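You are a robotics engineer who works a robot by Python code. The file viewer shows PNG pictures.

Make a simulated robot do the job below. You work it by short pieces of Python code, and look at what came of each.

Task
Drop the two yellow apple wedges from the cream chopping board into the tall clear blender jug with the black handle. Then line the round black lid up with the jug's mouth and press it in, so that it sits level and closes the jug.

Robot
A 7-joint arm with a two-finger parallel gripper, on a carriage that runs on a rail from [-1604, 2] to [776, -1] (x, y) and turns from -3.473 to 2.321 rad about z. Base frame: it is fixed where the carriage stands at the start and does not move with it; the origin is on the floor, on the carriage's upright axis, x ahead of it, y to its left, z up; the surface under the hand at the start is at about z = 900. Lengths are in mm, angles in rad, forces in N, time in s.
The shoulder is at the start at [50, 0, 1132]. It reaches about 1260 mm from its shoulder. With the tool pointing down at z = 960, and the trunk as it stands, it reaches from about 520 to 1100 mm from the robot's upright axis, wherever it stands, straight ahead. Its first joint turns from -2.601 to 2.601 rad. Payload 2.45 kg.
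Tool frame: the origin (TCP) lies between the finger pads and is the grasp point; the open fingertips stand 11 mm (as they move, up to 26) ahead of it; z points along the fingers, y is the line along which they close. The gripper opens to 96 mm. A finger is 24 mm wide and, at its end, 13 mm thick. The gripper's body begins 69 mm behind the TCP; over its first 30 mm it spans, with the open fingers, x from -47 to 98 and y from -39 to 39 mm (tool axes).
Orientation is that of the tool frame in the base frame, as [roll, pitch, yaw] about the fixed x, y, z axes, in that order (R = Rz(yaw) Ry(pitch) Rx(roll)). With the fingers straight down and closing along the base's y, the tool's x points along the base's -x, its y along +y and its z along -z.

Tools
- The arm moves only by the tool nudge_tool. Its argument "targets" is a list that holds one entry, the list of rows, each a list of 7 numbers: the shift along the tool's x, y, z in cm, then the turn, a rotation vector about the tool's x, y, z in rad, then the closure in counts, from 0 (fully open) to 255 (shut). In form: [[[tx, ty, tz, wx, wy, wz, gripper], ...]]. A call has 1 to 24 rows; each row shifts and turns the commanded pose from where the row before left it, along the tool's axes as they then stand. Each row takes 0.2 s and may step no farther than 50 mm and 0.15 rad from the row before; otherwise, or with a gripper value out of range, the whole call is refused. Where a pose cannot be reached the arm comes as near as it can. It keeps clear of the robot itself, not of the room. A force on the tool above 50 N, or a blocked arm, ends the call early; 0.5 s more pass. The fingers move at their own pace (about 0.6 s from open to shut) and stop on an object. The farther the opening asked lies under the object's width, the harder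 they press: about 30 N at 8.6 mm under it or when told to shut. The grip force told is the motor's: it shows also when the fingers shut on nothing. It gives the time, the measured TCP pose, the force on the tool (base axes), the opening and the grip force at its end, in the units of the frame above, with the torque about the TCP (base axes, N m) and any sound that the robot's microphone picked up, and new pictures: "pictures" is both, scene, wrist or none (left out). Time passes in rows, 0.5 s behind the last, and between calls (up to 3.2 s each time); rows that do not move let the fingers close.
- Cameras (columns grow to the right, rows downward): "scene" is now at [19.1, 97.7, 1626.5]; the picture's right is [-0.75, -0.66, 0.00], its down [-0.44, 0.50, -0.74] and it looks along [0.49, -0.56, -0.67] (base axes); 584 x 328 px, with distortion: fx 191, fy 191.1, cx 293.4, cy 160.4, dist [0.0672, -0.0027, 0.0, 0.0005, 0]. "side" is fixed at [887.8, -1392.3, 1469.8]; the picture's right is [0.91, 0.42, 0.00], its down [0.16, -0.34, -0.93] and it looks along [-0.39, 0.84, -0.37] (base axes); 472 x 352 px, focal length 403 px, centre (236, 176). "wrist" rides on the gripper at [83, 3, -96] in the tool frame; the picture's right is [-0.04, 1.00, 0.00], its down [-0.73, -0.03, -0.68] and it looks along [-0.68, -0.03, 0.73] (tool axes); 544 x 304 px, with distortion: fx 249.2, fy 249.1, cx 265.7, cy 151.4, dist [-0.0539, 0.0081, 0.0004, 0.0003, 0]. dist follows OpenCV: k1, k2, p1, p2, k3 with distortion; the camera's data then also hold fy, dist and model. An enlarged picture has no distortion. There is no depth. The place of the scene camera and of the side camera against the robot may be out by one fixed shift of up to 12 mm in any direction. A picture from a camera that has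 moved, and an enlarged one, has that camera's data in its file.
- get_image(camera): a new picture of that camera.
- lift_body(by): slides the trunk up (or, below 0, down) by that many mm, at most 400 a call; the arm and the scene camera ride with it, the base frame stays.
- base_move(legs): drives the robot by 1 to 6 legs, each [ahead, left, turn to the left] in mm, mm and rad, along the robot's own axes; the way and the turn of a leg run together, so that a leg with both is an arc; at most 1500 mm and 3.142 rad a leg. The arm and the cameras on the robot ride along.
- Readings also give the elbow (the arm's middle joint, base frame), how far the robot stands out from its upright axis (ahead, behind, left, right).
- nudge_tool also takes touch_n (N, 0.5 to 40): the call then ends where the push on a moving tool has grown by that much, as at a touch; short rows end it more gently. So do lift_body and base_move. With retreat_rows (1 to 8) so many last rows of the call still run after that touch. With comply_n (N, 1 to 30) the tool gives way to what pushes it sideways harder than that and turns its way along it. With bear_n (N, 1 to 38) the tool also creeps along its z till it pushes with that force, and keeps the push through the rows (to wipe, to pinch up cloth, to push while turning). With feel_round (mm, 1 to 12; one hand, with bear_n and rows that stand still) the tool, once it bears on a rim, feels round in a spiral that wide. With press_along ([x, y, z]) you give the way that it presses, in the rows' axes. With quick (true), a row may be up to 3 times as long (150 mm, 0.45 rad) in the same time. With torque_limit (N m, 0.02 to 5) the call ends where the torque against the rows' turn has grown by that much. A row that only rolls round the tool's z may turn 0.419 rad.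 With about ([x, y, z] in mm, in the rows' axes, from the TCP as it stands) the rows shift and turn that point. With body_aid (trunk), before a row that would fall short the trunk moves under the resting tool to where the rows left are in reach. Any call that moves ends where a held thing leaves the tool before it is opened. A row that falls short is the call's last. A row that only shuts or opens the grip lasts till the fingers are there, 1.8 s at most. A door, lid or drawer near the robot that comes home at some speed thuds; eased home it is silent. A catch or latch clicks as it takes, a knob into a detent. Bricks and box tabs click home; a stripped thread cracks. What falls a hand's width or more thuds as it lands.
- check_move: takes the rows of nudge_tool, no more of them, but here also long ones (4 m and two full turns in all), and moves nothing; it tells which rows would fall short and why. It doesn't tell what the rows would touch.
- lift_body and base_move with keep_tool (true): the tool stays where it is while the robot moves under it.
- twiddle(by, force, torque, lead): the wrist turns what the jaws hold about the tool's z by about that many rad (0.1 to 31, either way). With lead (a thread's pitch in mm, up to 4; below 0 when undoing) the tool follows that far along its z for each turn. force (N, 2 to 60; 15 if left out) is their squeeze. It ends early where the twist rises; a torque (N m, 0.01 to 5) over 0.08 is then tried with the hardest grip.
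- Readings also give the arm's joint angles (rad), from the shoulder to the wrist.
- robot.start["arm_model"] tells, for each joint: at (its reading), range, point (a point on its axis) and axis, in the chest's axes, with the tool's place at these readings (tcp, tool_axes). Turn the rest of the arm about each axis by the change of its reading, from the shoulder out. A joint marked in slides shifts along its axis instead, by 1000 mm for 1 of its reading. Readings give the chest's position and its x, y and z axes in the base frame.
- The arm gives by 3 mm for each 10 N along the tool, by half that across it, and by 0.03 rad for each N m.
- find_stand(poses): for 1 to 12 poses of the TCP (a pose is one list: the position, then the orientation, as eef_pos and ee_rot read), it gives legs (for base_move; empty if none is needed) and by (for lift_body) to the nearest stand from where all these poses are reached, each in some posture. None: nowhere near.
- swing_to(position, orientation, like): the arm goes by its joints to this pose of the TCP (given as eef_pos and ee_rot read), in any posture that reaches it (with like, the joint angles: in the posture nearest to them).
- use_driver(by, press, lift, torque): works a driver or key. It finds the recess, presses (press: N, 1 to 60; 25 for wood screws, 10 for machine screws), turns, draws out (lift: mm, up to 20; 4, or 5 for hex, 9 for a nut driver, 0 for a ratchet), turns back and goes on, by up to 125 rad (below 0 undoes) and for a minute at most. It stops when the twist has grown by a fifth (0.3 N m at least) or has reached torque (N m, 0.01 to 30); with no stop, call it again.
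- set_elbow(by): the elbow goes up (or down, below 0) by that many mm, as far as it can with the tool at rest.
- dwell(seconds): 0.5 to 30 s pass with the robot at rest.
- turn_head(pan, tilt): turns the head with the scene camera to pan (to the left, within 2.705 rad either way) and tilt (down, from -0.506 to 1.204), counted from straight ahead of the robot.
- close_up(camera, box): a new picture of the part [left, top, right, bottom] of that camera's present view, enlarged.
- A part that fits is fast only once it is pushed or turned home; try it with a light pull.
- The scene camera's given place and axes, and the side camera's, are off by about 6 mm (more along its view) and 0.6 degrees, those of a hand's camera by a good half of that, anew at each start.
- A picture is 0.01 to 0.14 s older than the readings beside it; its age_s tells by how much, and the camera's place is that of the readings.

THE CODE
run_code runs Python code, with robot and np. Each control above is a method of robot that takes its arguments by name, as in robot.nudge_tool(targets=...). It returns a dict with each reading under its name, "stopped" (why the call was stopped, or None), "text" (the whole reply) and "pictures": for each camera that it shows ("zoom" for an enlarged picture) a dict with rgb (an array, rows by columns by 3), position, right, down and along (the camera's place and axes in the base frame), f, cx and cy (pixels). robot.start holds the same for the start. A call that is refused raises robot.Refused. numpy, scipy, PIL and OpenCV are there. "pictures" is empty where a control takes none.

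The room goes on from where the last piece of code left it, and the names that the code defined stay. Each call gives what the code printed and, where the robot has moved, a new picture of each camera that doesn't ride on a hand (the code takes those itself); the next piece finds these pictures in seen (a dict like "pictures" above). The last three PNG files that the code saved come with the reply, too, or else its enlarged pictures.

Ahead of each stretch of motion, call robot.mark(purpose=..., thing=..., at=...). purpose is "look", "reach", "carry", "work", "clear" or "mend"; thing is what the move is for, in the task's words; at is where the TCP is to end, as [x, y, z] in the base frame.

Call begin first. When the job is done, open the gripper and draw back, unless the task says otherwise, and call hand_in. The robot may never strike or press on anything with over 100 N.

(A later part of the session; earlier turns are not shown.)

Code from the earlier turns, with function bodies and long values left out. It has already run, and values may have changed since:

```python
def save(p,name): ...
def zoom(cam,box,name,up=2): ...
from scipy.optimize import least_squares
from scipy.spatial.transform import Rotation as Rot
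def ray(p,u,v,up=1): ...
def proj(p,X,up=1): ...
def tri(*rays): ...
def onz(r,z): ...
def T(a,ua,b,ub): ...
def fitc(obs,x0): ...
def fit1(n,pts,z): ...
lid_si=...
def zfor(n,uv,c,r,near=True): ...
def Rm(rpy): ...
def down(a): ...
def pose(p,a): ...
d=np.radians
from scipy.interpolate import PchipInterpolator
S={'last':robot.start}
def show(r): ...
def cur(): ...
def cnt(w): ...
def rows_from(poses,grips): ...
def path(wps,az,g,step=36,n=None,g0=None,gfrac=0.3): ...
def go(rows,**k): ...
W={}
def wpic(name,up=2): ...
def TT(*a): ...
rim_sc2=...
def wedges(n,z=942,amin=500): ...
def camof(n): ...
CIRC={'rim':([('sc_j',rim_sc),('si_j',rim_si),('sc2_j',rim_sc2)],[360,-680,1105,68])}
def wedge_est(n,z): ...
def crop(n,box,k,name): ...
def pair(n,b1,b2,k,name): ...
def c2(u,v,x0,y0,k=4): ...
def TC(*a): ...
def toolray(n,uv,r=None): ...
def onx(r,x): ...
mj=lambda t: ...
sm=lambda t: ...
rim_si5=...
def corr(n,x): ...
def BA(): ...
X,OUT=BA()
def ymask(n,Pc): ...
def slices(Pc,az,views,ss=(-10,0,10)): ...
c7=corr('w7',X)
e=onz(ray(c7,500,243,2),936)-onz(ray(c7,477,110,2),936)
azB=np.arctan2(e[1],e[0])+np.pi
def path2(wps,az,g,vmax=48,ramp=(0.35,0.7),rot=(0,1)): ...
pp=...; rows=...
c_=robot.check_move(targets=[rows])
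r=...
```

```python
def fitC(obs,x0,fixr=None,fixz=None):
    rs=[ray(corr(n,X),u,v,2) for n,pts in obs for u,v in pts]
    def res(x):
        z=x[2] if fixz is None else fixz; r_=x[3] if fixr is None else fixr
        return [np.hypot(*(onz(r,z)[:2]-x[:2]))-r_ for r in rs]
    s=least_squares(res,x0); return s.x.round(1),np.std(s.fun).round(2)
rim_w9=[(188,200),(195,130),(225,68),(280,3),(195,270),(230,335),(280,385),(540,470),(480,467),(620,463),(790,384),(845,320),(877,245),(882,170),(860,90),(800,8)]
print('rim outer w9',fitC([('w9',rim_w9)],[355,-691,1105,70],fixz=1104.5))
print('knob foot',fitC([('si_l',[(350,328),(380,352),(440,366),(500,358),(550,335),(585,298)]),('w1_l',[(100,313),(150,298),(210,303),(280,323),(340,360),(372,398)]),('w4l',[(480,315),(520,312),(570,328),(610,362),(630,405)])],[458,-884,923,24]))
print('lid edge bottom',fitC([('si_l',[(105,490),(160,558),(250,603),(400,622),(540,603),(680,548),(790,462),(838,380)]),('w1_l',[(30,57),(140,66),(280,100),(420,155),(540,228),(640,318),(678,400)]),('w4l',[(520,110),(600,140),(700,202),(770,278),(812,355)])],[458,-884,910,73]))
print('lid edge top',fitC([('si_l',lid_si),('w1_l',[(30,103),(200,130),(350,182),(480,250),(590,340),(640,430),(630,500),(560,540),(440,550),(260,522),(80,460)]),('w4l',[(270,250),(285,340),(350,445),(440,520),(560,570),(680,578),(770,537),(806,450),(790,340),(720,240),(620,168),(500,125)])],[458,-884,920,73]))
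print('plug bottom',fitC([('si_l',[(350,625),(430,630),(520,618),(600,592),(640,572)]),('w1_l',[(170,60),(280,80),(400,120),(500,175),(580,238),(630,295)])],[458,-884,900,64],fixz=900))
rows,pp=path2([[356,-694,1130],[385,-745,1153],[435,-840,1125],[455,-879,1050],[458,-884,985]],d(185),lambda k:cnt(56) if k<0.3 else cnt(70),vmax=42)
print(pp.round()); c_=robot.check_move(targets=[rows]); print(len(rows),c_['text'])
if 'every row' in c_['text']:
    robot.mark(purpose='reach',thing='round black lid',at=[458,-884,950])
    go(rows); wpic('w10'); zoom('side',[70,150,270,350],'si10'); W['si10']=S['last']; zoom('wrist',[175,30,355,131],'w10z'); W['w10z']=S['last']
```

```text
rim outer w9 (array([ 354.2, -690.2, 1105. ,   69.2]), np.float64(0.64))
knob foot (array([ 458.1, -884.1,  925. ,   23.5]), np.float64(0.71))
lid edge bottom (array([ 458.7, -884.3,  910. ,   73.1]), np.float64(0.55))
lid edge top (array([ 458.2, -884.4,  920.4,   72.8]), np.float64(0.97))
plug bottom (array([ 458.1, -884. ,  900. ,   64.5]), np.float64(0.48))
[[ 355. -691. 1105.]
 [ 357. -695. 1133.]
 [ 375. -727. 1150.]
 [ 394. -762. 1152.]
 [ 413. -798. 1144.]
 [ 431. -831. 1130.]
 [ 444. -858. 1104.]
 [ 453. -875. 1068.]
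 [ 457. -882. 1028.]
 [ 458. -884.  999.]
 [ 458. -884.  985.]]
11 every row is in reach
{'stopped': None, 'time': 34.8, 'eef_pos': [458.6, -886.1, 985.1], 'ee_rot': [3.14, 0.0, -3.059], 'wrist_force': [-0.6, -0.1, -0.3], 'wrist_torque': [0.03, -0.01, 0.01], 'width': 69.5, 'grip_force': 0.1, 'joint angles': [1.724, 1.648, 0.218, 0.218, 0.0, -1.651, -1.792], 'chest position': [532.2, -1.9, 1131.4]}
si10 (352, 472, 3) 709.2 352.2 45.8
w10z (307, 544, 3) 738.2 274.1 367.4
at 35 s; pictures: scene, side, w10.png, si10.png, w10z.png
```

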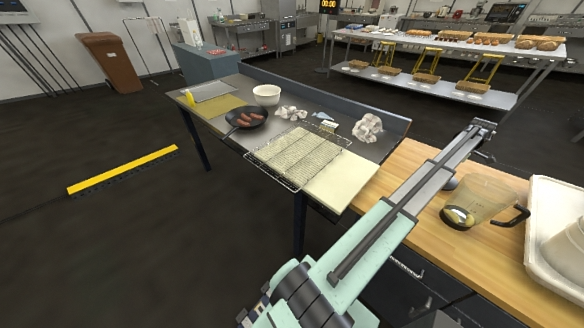

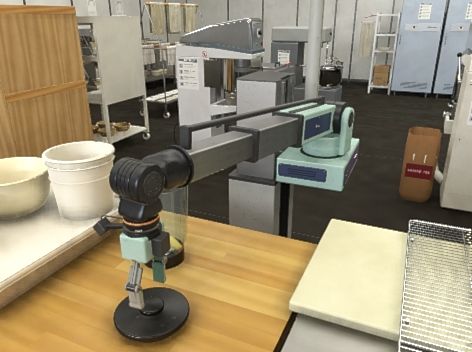

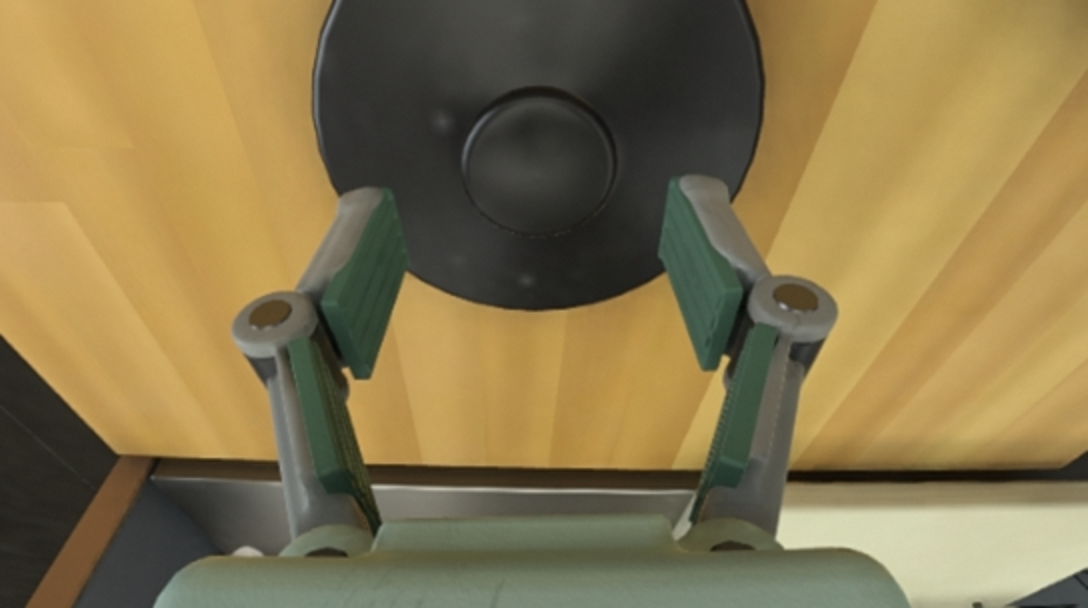

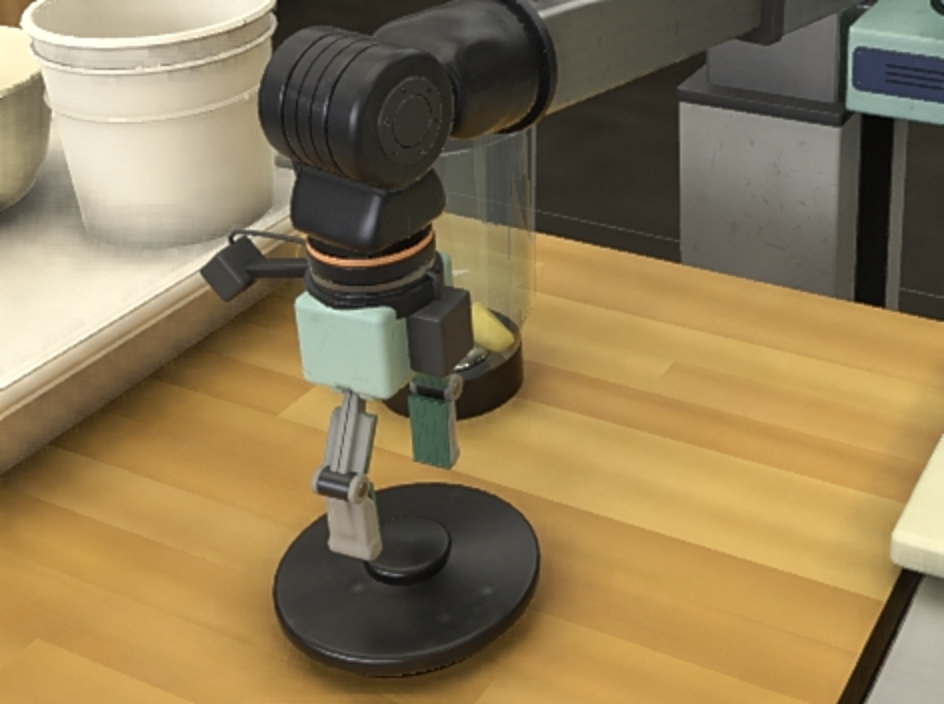

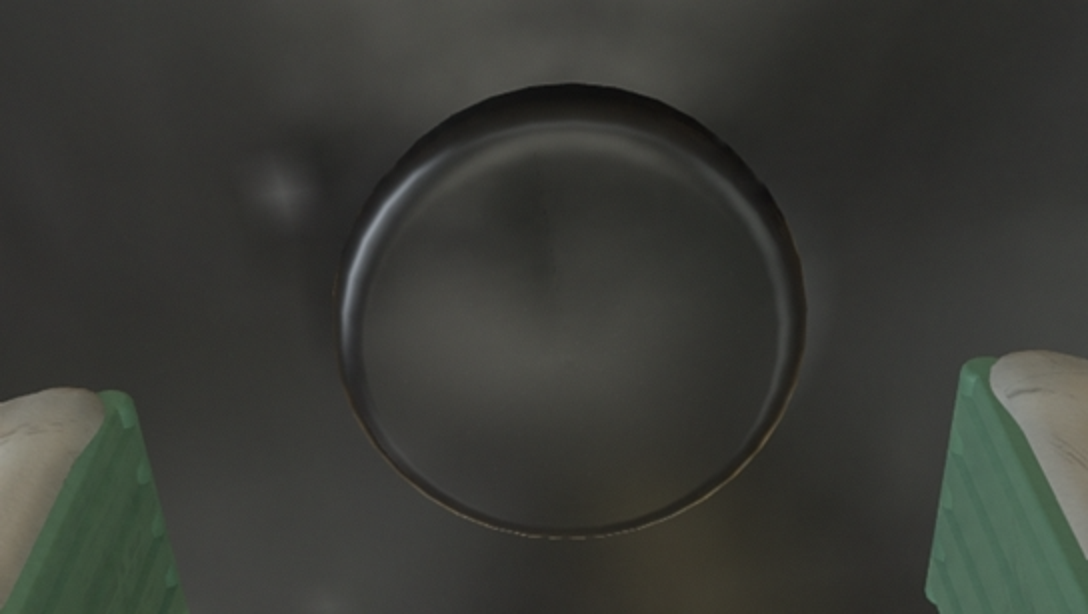

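```python
l10=[(330,3),(314,70),(313,120),(330,175),(420,279),(480,304),(540,311),(600,302),(655,278),(745,180),(763,110),(760,50),(745,3)]
k10=[(343,380),(380,455),(450,512),(560,540),(660,521),(740,469),(790,390)]
a_=fitC([('w10',l10)],[458,-884,920,73],fixz=920.4); b_=fitC([('w10z',k10)],[458,-884,935,24],fixz=934.5); print(a_,b_)
cl=(a_[0][:2]+b_[0][:2])/2; assert np.linalg.norm(cl-[458,-884])<4
robot.mark(purpose='reach',thing='round black lid',at=[float(cl[0]),float(cl[1]),949])
r=go(path([[*cl,949]],d(185),cnt(70),n=4),touch_n=5)
if r['stopped'] is None:
    r=go([[0,0,0,0,0,0,255]])
wpic('w11'); zoom('side',[95,260,215,350],'si11'); W['si11']=S['last']
```

```text
(array([ 457.5, -882.8,  920. ,   73.1]), np.float64(0.26)) (array([ 458.1, -882.8,  937.7,   24.4]), np.float64(0.06))
{'stopped': None, 'time': 37.0, 'eef_pos': [456.3, -880.5, 949.4], 'ee_rot': [3.14, 0.0, -3.059], 'wrist_force': [-0.5, 0.2, 0.3], 'wrist_torque': [0.0, -0.01, -0.01], 'width': 69.5, 'grip_force': 0.1, 'joint angles': [1.728, 1.609, 0.215, 0.215, 0.0, -1.611, -1.794], 'chest position': [532.2, -1.9, 1131.4]}
{'stopped': None, 'time': 38.4, 'eef_pos': [456.8, -878.9, 948.2], 'ee_rot': [3.139, 0.001, -3.056], 'wrist_force': [0.2, 0.4, 2.2], 'wrist_torque': [0.03, 0.0, 0.0], 'width': 51.7, 'grip_force': 29.7, 'joint angles': [1.728, 1.609, 0.215, 0.215, 0.0, -1.609, -1.799], 'chest position': [532.2, -1.7, 1131.4]}
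['mean force: [0.25, 0.09, 1.9]']
si11 (352, 472, 3) 1575.9 552.8 -328.5
at 38 s; pictures: scene, side, w11.png, si11.png
```

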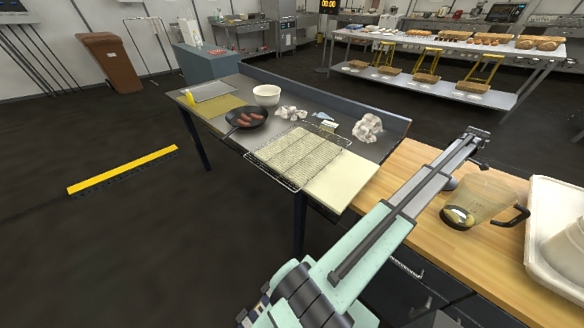

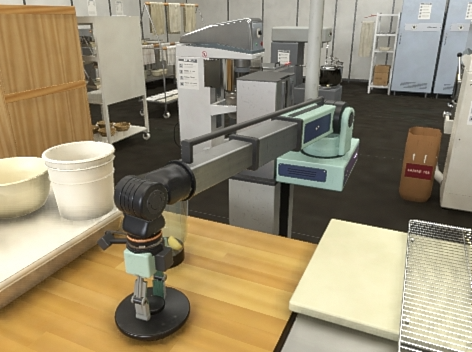

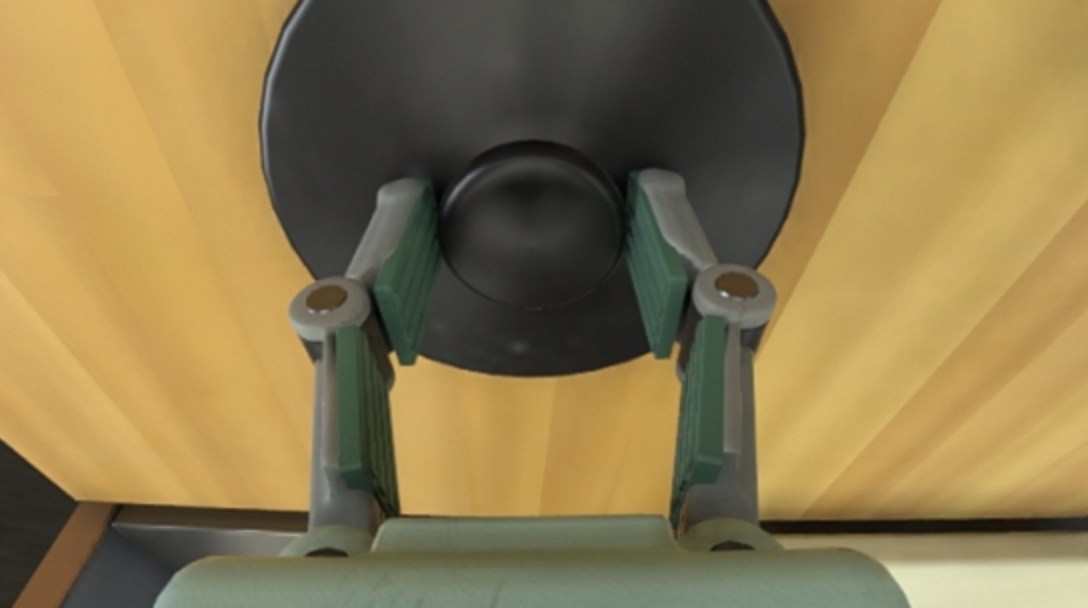

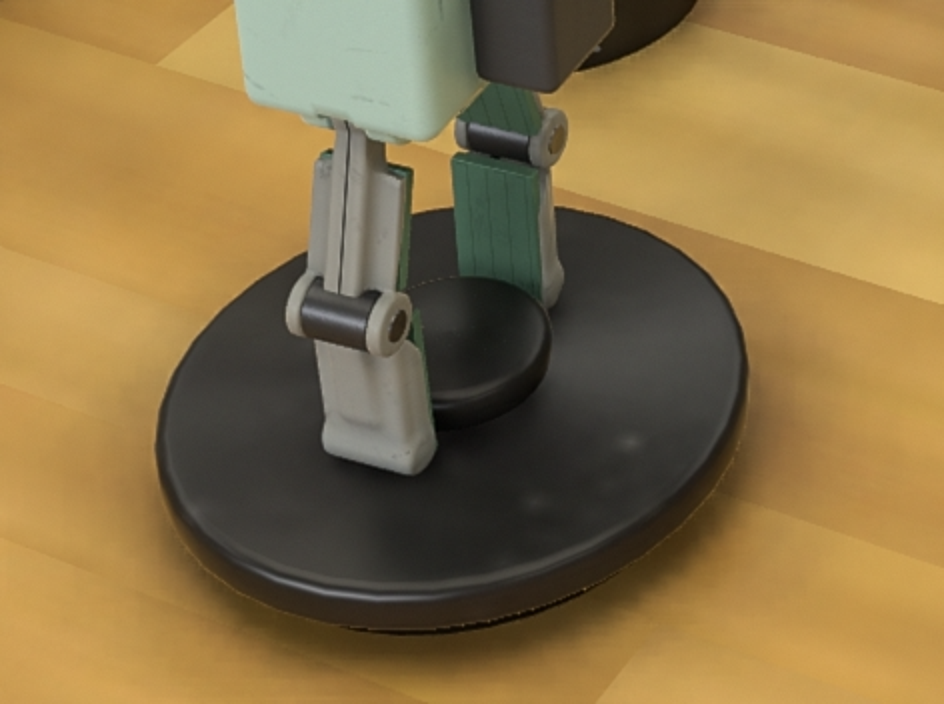

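```python
l11=[(298,3),(268,70),(259,130),(268,200),(300,262),(430,359),(480,373),(530,377),(590,371),(640,357),(775,243),(800,175),(804,110),(790,45),(768,3)]
a_=fitC([('w11',l11)],[458,-884,920,73],fixz=920.4); print(a_); off=a_[0][:2]-np.array(S['last']['eef_pos'][:2]); print(off)
J=np.array([354.4,-690.5]); t_=J-off
rows,pp=path2([[457,-880,1000],[452,-870,1110],[432,-834,1176],[392,-760,1186],[360+t_[0]-J[0],-701+t_[1]-J[1],1178],[*t_,1164]],d(185),255,vmax=38,ramp=(0.25,0.55,0.85))
print(pp.round()); c_=robot.check_move(targets=[rows]); print(len(rows),c_['text'])
if 'every row' in c_['text'] and np.linalg.norm(off)<4:
    robot.mark(purpose='carry',thing='round black lid',at=[float(t_[0]),float(t_[1]),1164])
    go(rows); wpic('w12'); zoom('side',[110,145,200,212],'si12'); W['si12']=S['last']; zoom('scene',[425,140,550,230],'sc12')
```

```text
(array([ 458.9, -879.8, 2277.5,   74.1]), np.float64(0.26))
[ 2.1 -0.9]
[[ 457. -879.  957.]
 [ 457. -880.  978.]
 [ 457. -880. 1009.]
 [ 456. -878. 1046.]
 [ 454. -874. 1082.]
 [ 451. -868. 1118.]
 [ 444. -855. 1152.]
 [ 431. -832. 1177.]
 [ 414. -800. 1183.]
 [ 396. -768. 1186.]
 [ 378. -736. 1185.]
 [ 363. -709. 1181.]
 [ 355. -694. 1172.]
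 [ 352. -690. 1164.]]
14 every row is in reach
{'stopped': None, 'time': 41.7, 'eef_pos': [351.7, -691.6, 1164.8], 'ee_rot': [3.139, 0.001, -3.056], 'wrist_force': [-0.1, -0.5, -1.5], 'wrist_torque': [0.01, -0.01, 0.0], 'width': 51.7, 'grip_force': 29.4, 'joint angles': [1.908, 1.901, 0.155, 0.155, 0.0, -1.901, -1.981], 'chest position': [532.2, -1.9, 1131.4]}
si12 (352, 472, 3) 2113.2 660.8 162.9
sc12 (327, 584, 3) 720.3 -388.1 74.4
at 42 s; pictures: scene, side, w12.png, si12.png, sc12.png
```

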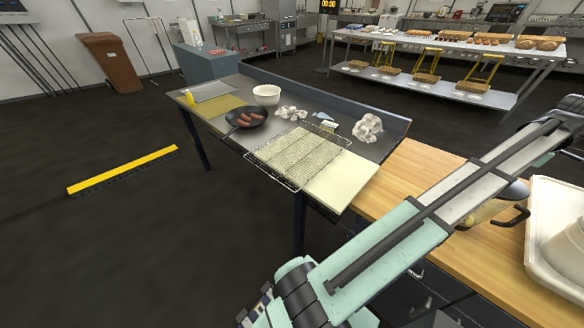

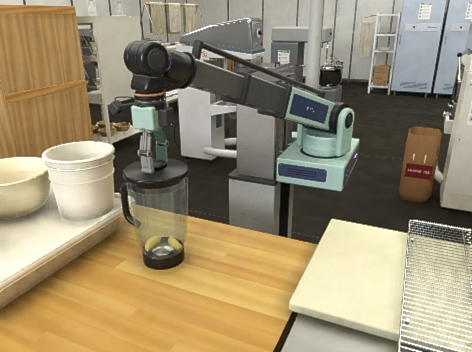

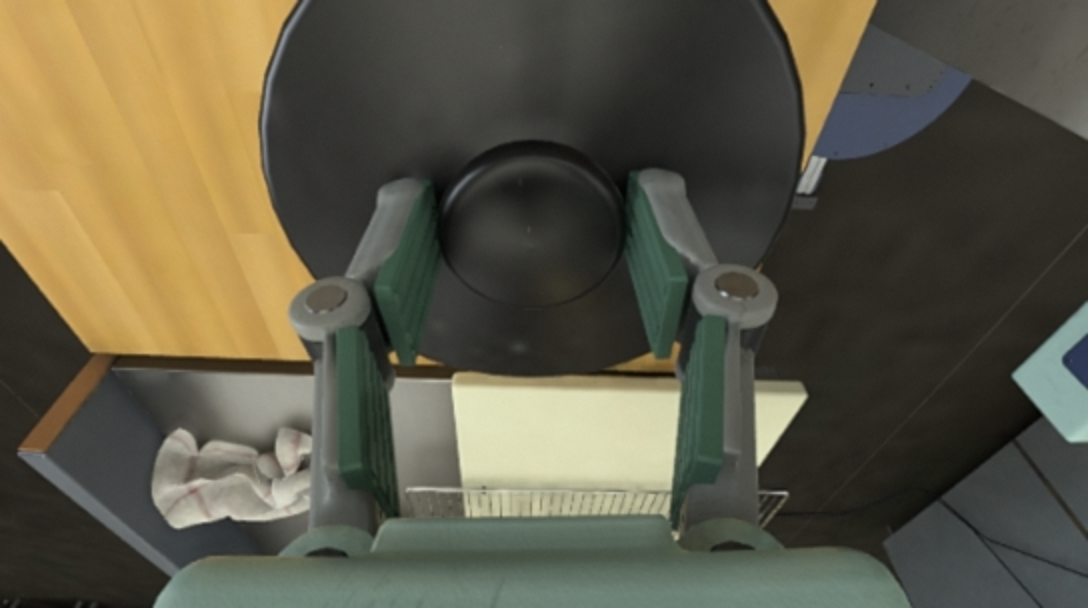

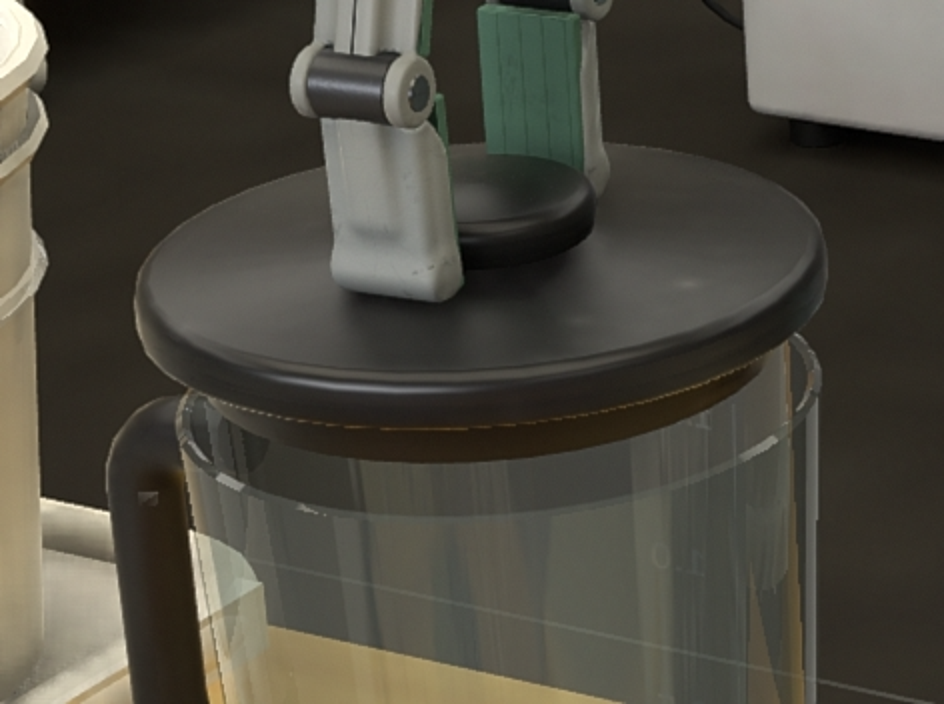

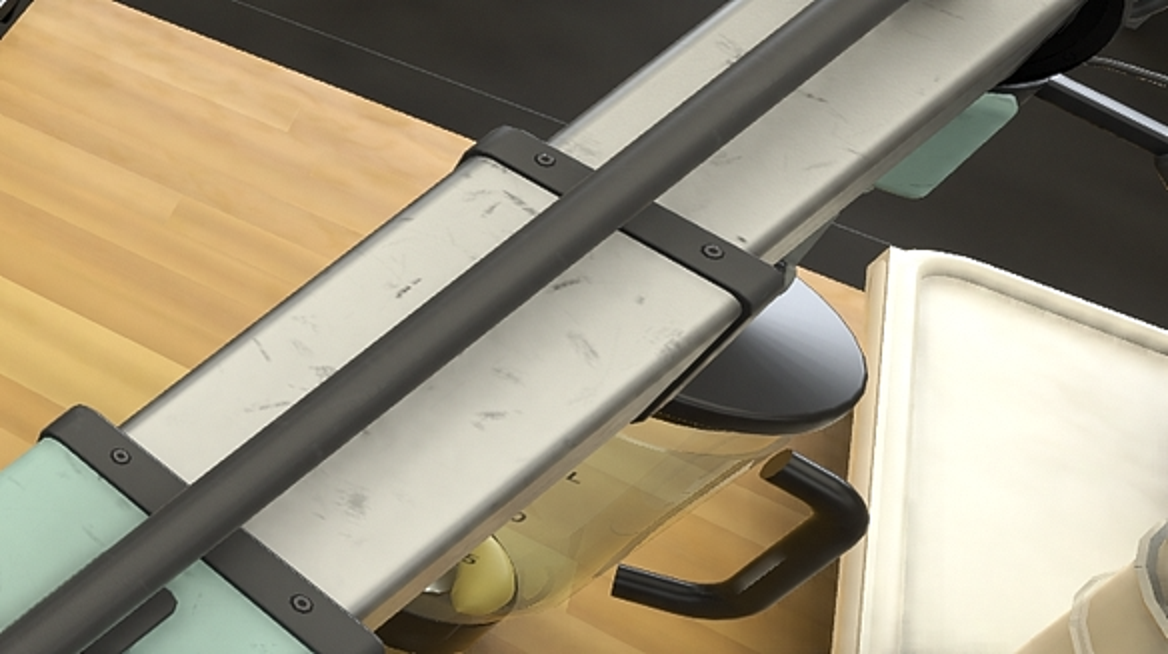

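```python
r12=[(181,420),(195,457),(230,482),(310,508),(450,518),(600,501),(700,474),(760,448),(805,410),(817,380),(805,348)]
f12=[(145,352),(185,387),(250,412),(340,427),(450,429),(560,416),(670,391),(760,354),(820,303)]
print('rim',fitC([('si12',r12)],[355,-691,1105,69],fixz=1104.3),fitC([('si5',rim_si5)],[355,-691,1105,69],fixz=1104.3))
print('flange',fitC([('si12',f12)],[355,-691,1105,73],fixz=1164.8-38.2))
t12=[(150,257),(200,212),(300,172),(460,144),(620,144),(720,161),(790,193),(820,230)]
print('top far',fitC([('si12',t12)],[355,-691,1105,73],fixz=1164.8-27.5,fixr=73))
print('scene lid',fitC([('sc12',[(797,277),(835,312),(860,347),(866,372),(850,398),(810,414),(760,417),(690,404)])],[355,-691,1105,73],fixz=1164.8-27.8,fixr=72.8), fitC([('sc2_j',rim_sc2)],[355,-691,1105,69],fixz=1104.3))
for nm,o_ in (('w5z',CIRC['rim'][0][3]),('w6z',CIRC['rim'][0][4])): print(nm,fitC([o_],[355,-691,1105,69],fixz=1104.3))
```

```text
rim (array([ 354.6, -691.3, 1105. ,   69. ]), np.float64(0.45)) (array([ 355.1, -691.7, 1105. ,   68.6]), np.float64(0.36))
flange (array([ 353. , -692.8, 1105. ,   73.5]), np.float64(0.58))
top far (array([ 354.2, -692.8, 1105. ,   73. ]), np.float64(0.43))
scene lid (array([ 353.5, -691.6, 1105. ,   73. ]), np.float64(0.97)) (array([ 354.9, -690.5, 1105. ,   68.5]), np.float64(0.92))
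w5z (array([ 353.5, -690.5, 1105. ,   68.4]), np.float64(0.35))
w6z (array([ 355.3, -690.7, 1105.3,   69.3]), np.float64(0.72))
at 42 s; pictures: none, as the robot has not moved
```

```python
robot.mark(purpose='carry',thing='round black lid',at=[352.7,-690.3,1143])
r=go(path([[352.7,-690.3,1156],[352.7,-690.3,1141]],d(185),255,n=7),touch_n=5)
wpic('w13'); zoom('side',[110,145,200,212],'si13'); W['si13']=S['last']
```

```text
{'stopped': None, 'time': 43.4, 'eef_pos': [352.5, -690.1, 1142.5], 'ee_rot': [3.139, 0.001, -3.056], 'wrist_force': [-1.0, -1.1, 3.3], 'wrist_torque': [0.04, 0.01, 0.02], 'width': 51.7, 'grip_force': 29.8, 'joint angles': [1.908, 1.873, 0.15, 0.15, 0.0, -1.873, -1.981], 'chest position': [532.2, -1.8, 1131.4]}
si13 (352, 472, 3) 2113.2 660.8 162.9
at 43 s; pictures: scene, side, w13.png, si13.png
```

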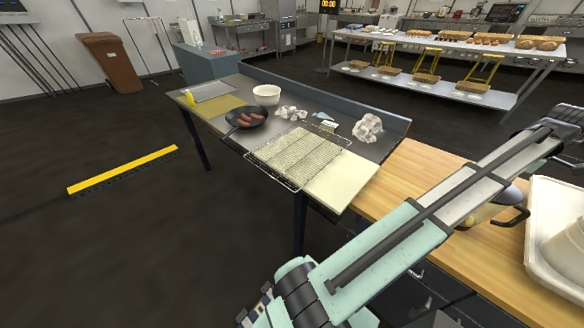

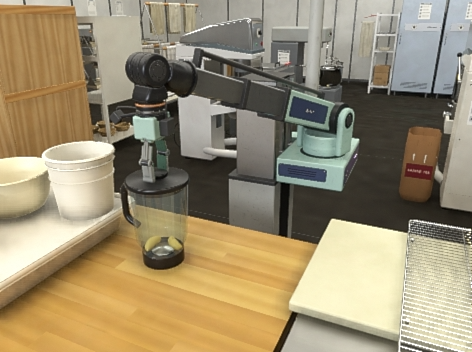

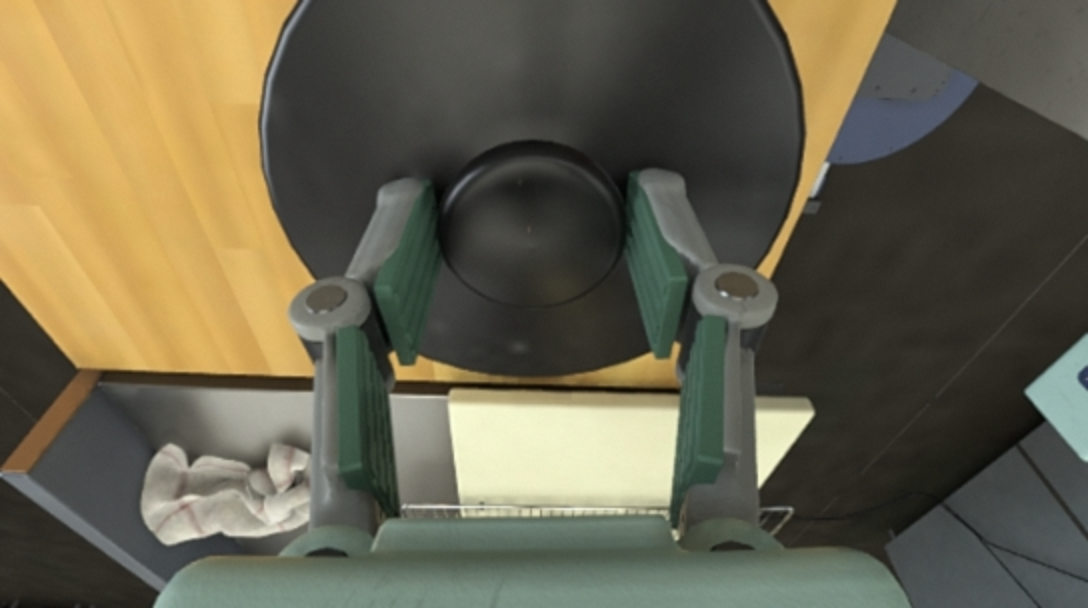

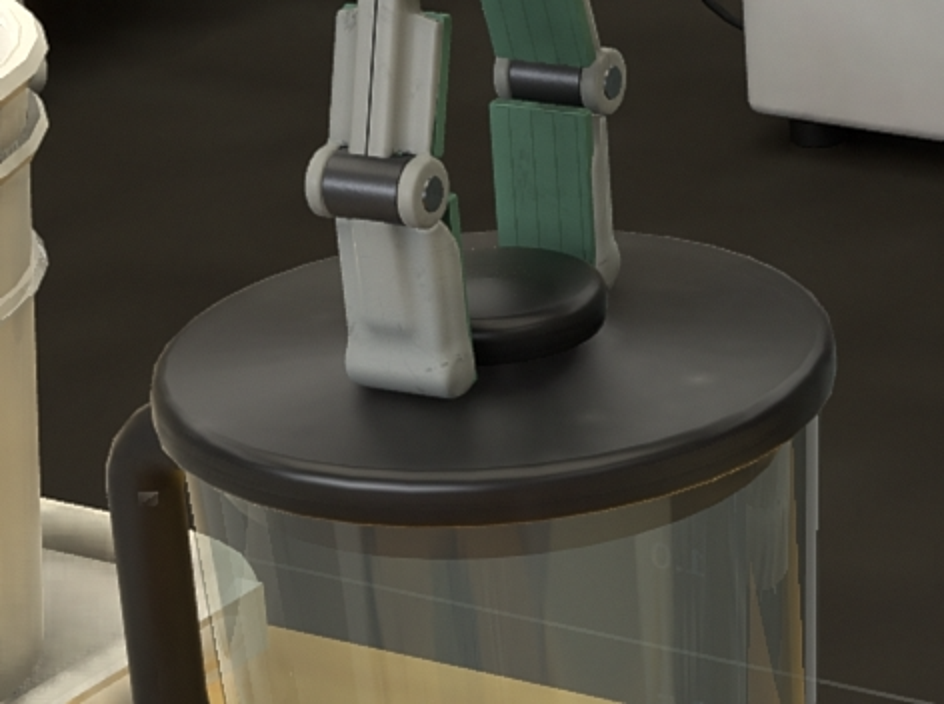

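```python
robot.mark(purpose='work',thing='round black lid',at=[352.5,-690.1,1141])
r=go([[0,0,0,0,0,0,255]]*7,bear_n=30)
wpic('w14'); zoom('side',[110,145,200,212],'si14'); W['si14']=S['last']
```

```text
{'stopped': None, 'time': 44.9, 'eef_pos': [352.7, -689.9, 1142.3], 'ee_rot': [-3.139, -0.002, -3.055], 'wrist_force': [-1.8, -0.8, 28.1], 'wrist_torque': [0.15, -0.01, 0.03], 'width': 51.7, 'grip_force': 29.9, 'joint angles': [1.906, 1.871, 0.152, 0.152, -0.002, -1.869, -1.979], 'chest position': [533.1, -0.2, 1132.0]}
['mean force: [-1.46, -0.72, 22.57]']
si14 (352, 472, 3) 2113.2 660.8 162.9
at 45 s; pictures: scene, side, w14.png, si14.png
```

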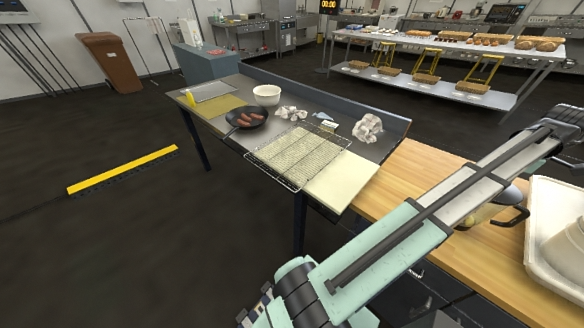

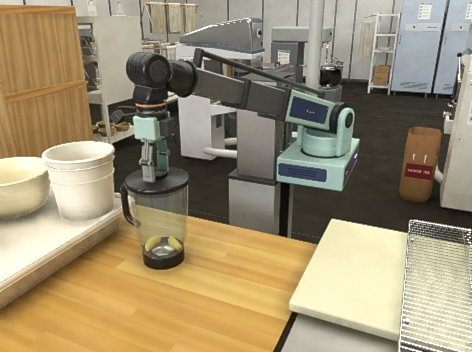

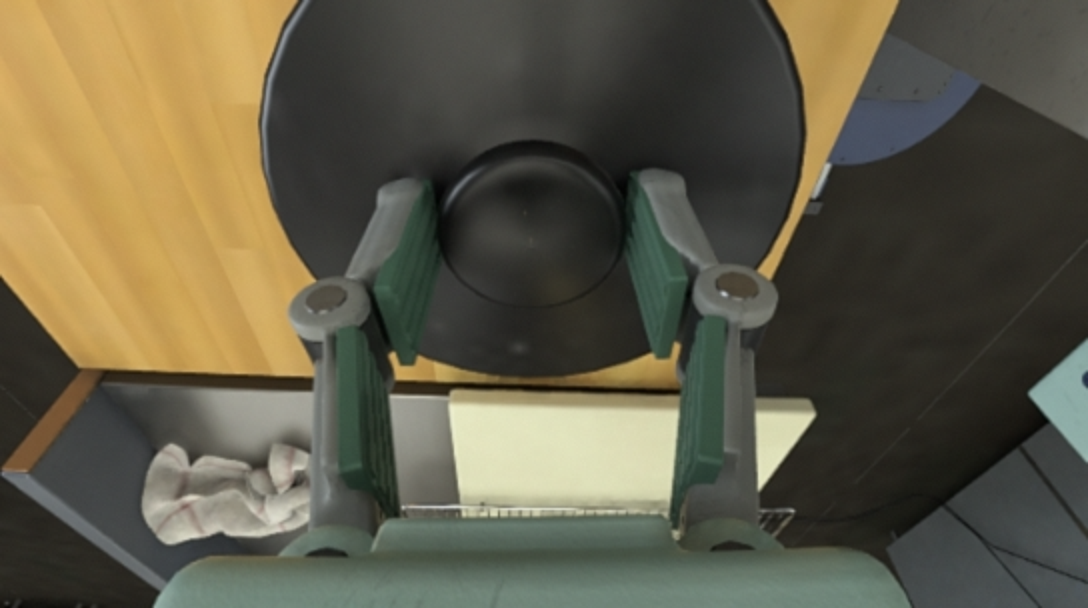

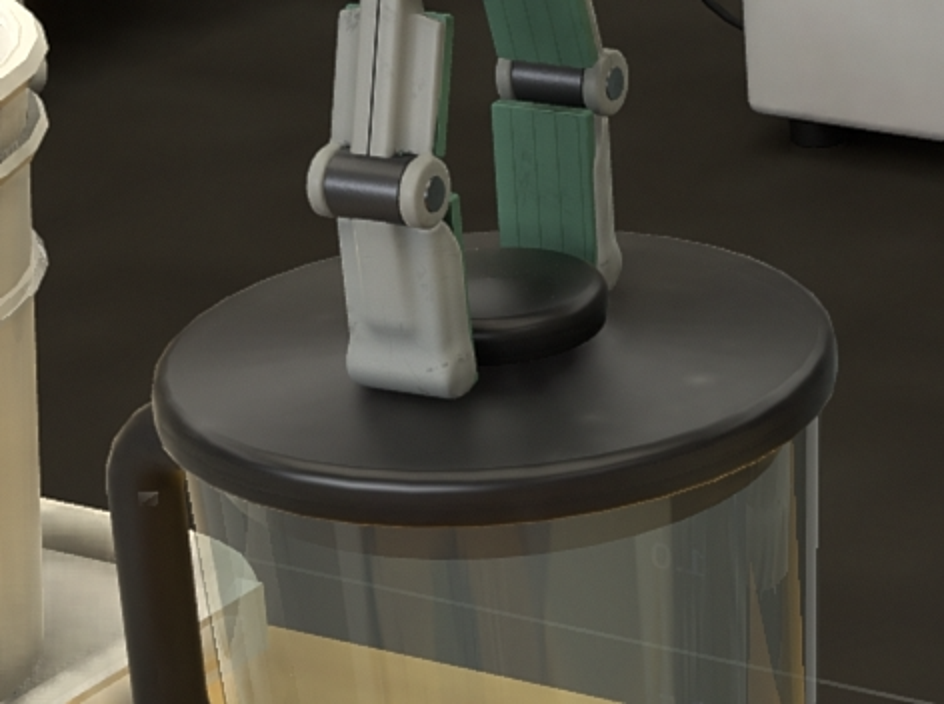

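```python
robot.mark(purpose='work',thing='round black lid',at=[352.7,-690,1144])
r=go([[0,0,-0.25,0,0,0,255]]*2)
F=r['wrist_force'][2]
if F>-2:
    dz=(F+5.5)*0.3
    r=go([[0,0,-dz/30,0,0,0,255]]*3+[[0,0,0,0,0,0,255]]*3)
zoom('side',[85,140,265,275],'si15'); zoom('side',[110,145,200,212],'si15b');
```

```text
{'stopped': None, 'time': 45.6, 'eef_pos': [352.7, -689.9, 1142.3], 'ee_rot': [-3.139, -0.002, -3.055], 'wrist_force': [-1.8, 1.0, 17.6], 'wrist_torque': [0.12, -0.04, 0.03], 'width': 51.7, 'grip_force': 30.3, 'joint angles': [1.906, 1.871, 0.152, 0.152, -0.002, -1.869, -1.979], 'chest position': [532.5, -0.0, 1131.6]}
{'stopped': None, 'time': 46.9, 'eef_pos': [354.1, -690.1, 1141.8], 'ee_rot': [-3.139, -0.002, -3.055], 'wrist_force': [1.6, -0.4, -1.1], 'wrist_torque': [0.02, 0.06, -0.04], 'width': 51.7, 'grip_force': 30.1, 'joint angles': [1.906, 1.873, 0.15, 0.15, 0.0, -1.871, -1.977], 'chest position': [533.1, -0.1, 1131.9]}
['mean force: [-0.49, -0.08, 1.49]']
si15 (352, 472, 3) 1050.6 395.1 93.9
si15b (352, 472, 3) 2113.2 660.8 162.9
at 47 s; pictures: scene, side, si15.png, si15b.png
```

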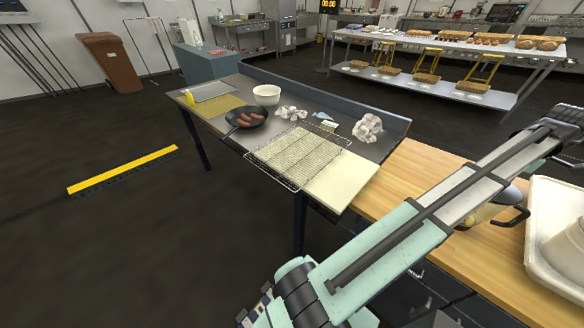

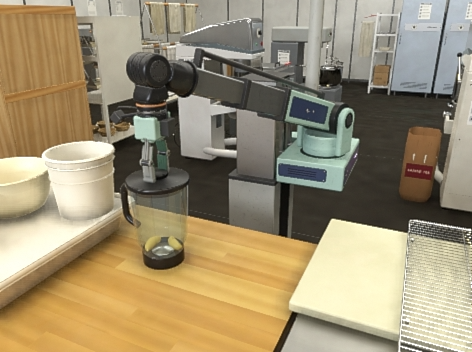

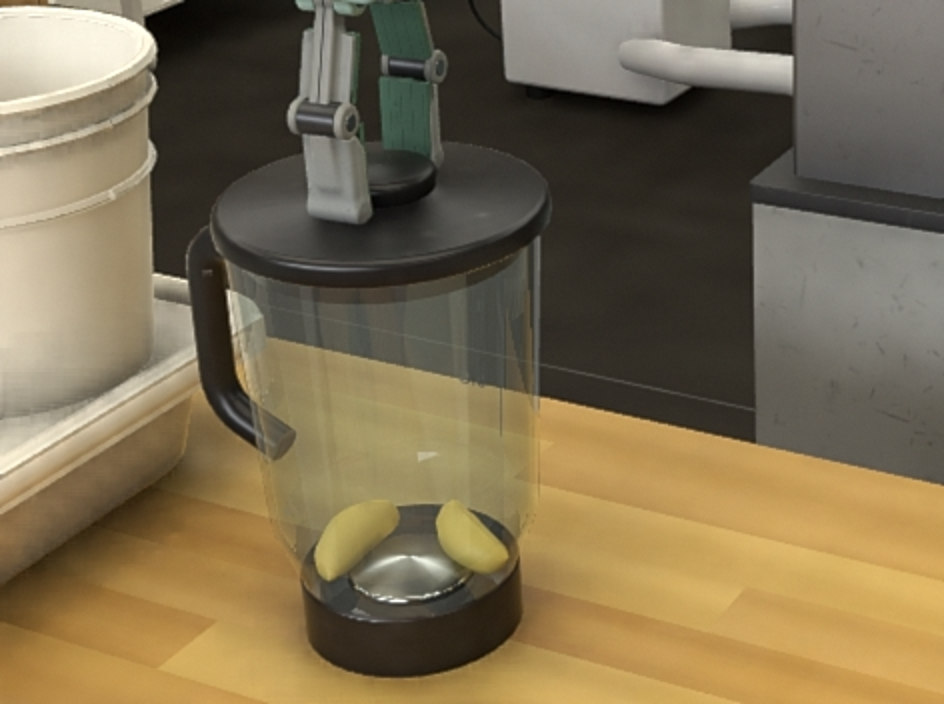

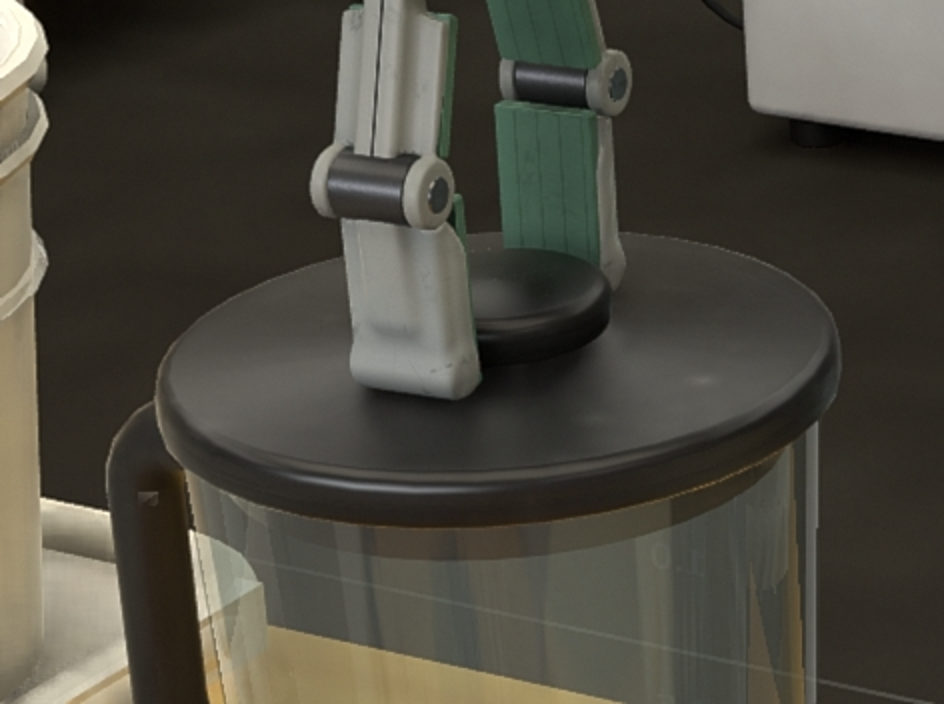

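```python
r=go([[0,0,-0.1,0,0,0,255]]*2+[[0,0,0,0,0,0,255]]*3)
zoom('side',[85,140,265,275],'si16'); zoom('side',[110,145,200,212],'si16b');
```

```text
{'stopped': None, 'time': 48.0, 'eef_pos': [353.4, -689.5, 1143.2], 'ee_rot': [-3.139, -0.002, -3.055], 'wrist_force': [0.5, -0.6, -1.5], 'wrist_torque': [-0.03, -0.03, 0.01], 'width': 51.7, 'grip_force': 29.9, 'joint angles': [1.906, 1.876, 0.15, 0.15, 0.0, -1.873, -1.979], 'chest position': [533.1, -0.1, 1132.0]}
['mean force: [0.04, 0.06, -0.87]']
si16 (352, 472, 3) 1050.6 395.1 93.9
si16b (352, 472, 3) 2113.2 660.8 162.9
at 48 s; pictures: scene, side, si16.png, si16b.png
```

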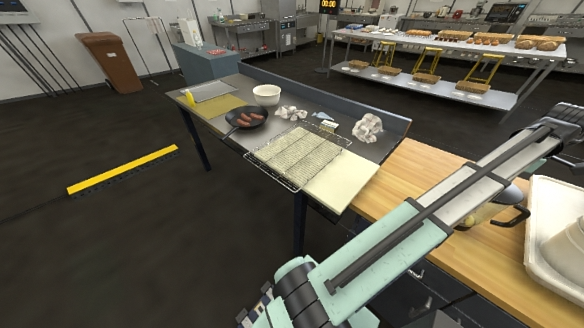

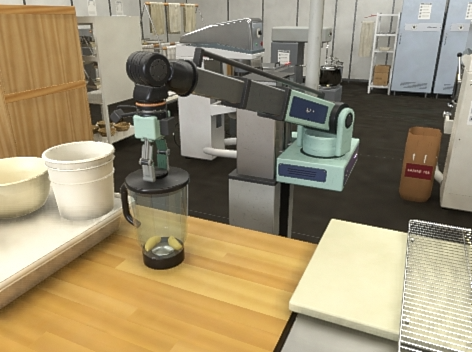

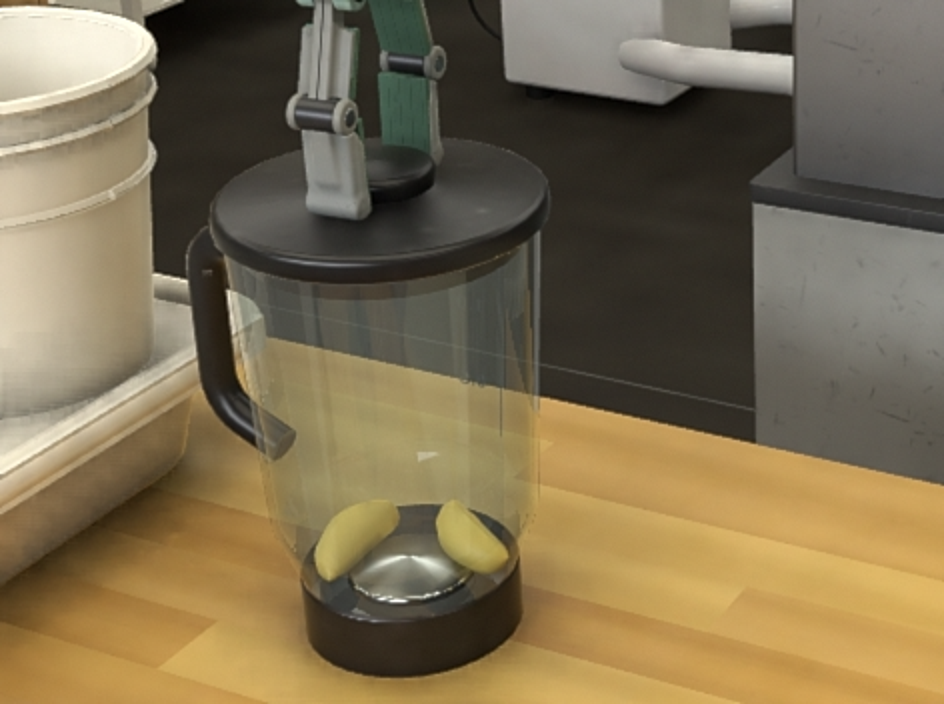

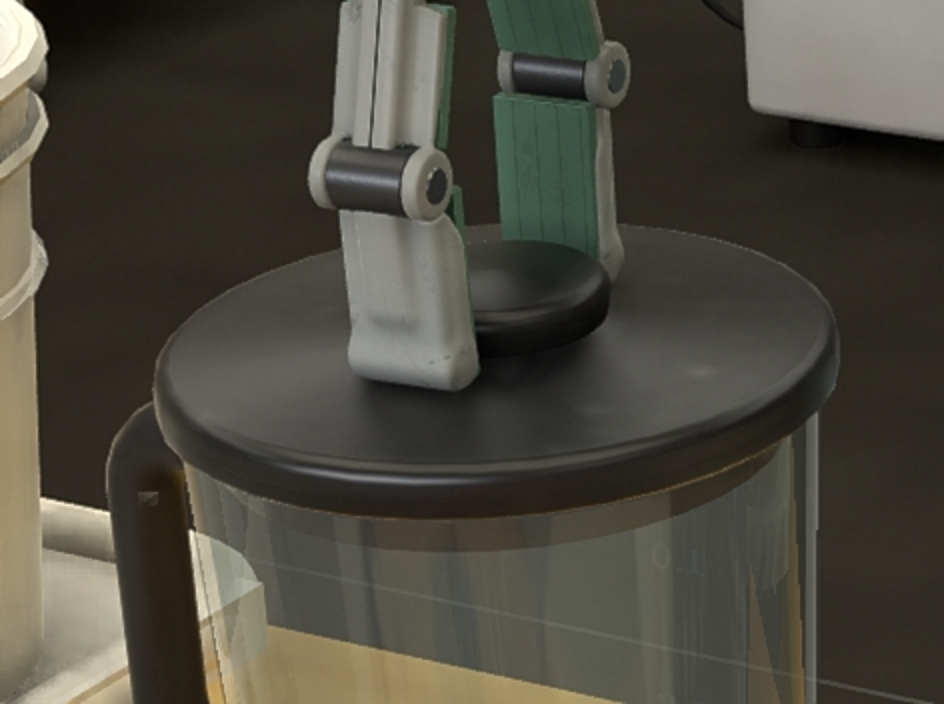

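```python
robot.mark(purpose='work',thing='round black lid',at=[352.8,-690.2,1142])
r=go(path([[352.8,-690.2,1160]],d(185),255,n=3))
r=go(path([[352.8,-690.2,1142]],d(185),255,n=5),touch_n=5)
if abs(r['eef_pos'][2]-1142)<3:
    r=go([[0,0,0,0,0,0,255]]*13,bear_n=38)
zoom('side',[110,145,200,212],'si17'); zoom('scene',[425,140,550,230],'sc17');
```

```text
{'stopped': None, 'time': 49.1, 'eef_pos': [352.5, -691.6, 1160.0], 'ee_rot': [-3.139, -0.002, -3.055], 'wrist_force': [-0.2, -0.7, -0.7], 'wrist_torque': [0.03, -0.01, -0.01], 'width': 51.7, 'grip_force': 29.6, 'joint angles': [1.908, 1.897, 0.154, 0.154, 0.0, -1.894, -1.979], 'chest position': [533.1, -0.1, 1132.0]}
{'stopped': None, 'time': 50.5, 'eef_pos': [350.9, -687.5, 1143.2], 'ee_rot': [-3.139, -0.002, -3.055], 'wrist_force': [0.1, -0.1, -1.3], 'wrist_torque': [-0.01, -0.01, 0.0], 'width': 51.7, 'grip_force': 29.8, 'joint angles': [1.909, 1.874, 0.15, 0.15, 0.0, -1.873, -1.981], 'chest position': [533.1, -0.1, 1132.1]}
{'stopped': None, 'time': 53.3, 'eef_pos': [350.9, -689.4, 1142.4], 'ee_rot': [-3.139, -0.002, -3.057], 'wrist_force': [0.3, -2.1, 36.2], 'wrist_torque': [0.19, -0.04, -0.01], 'width': 51.7, 'grip_force': 29.8, 'joint angles': [1.908, 1.871, 0.152, 0.152, -0.002, -1.869, -1.981], 'chest position': [533.0, 1.1, 1131.7]}
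['mean force: [-0.41, -2.52, 30.47]']
si17 (352, 472, 3) 2113.2 660.8 162.9
sc17 (327, 584, 3) 720.3 -388.1 74.4
at 53 s; pictures: scene, side, si17.png, sc17.png
```

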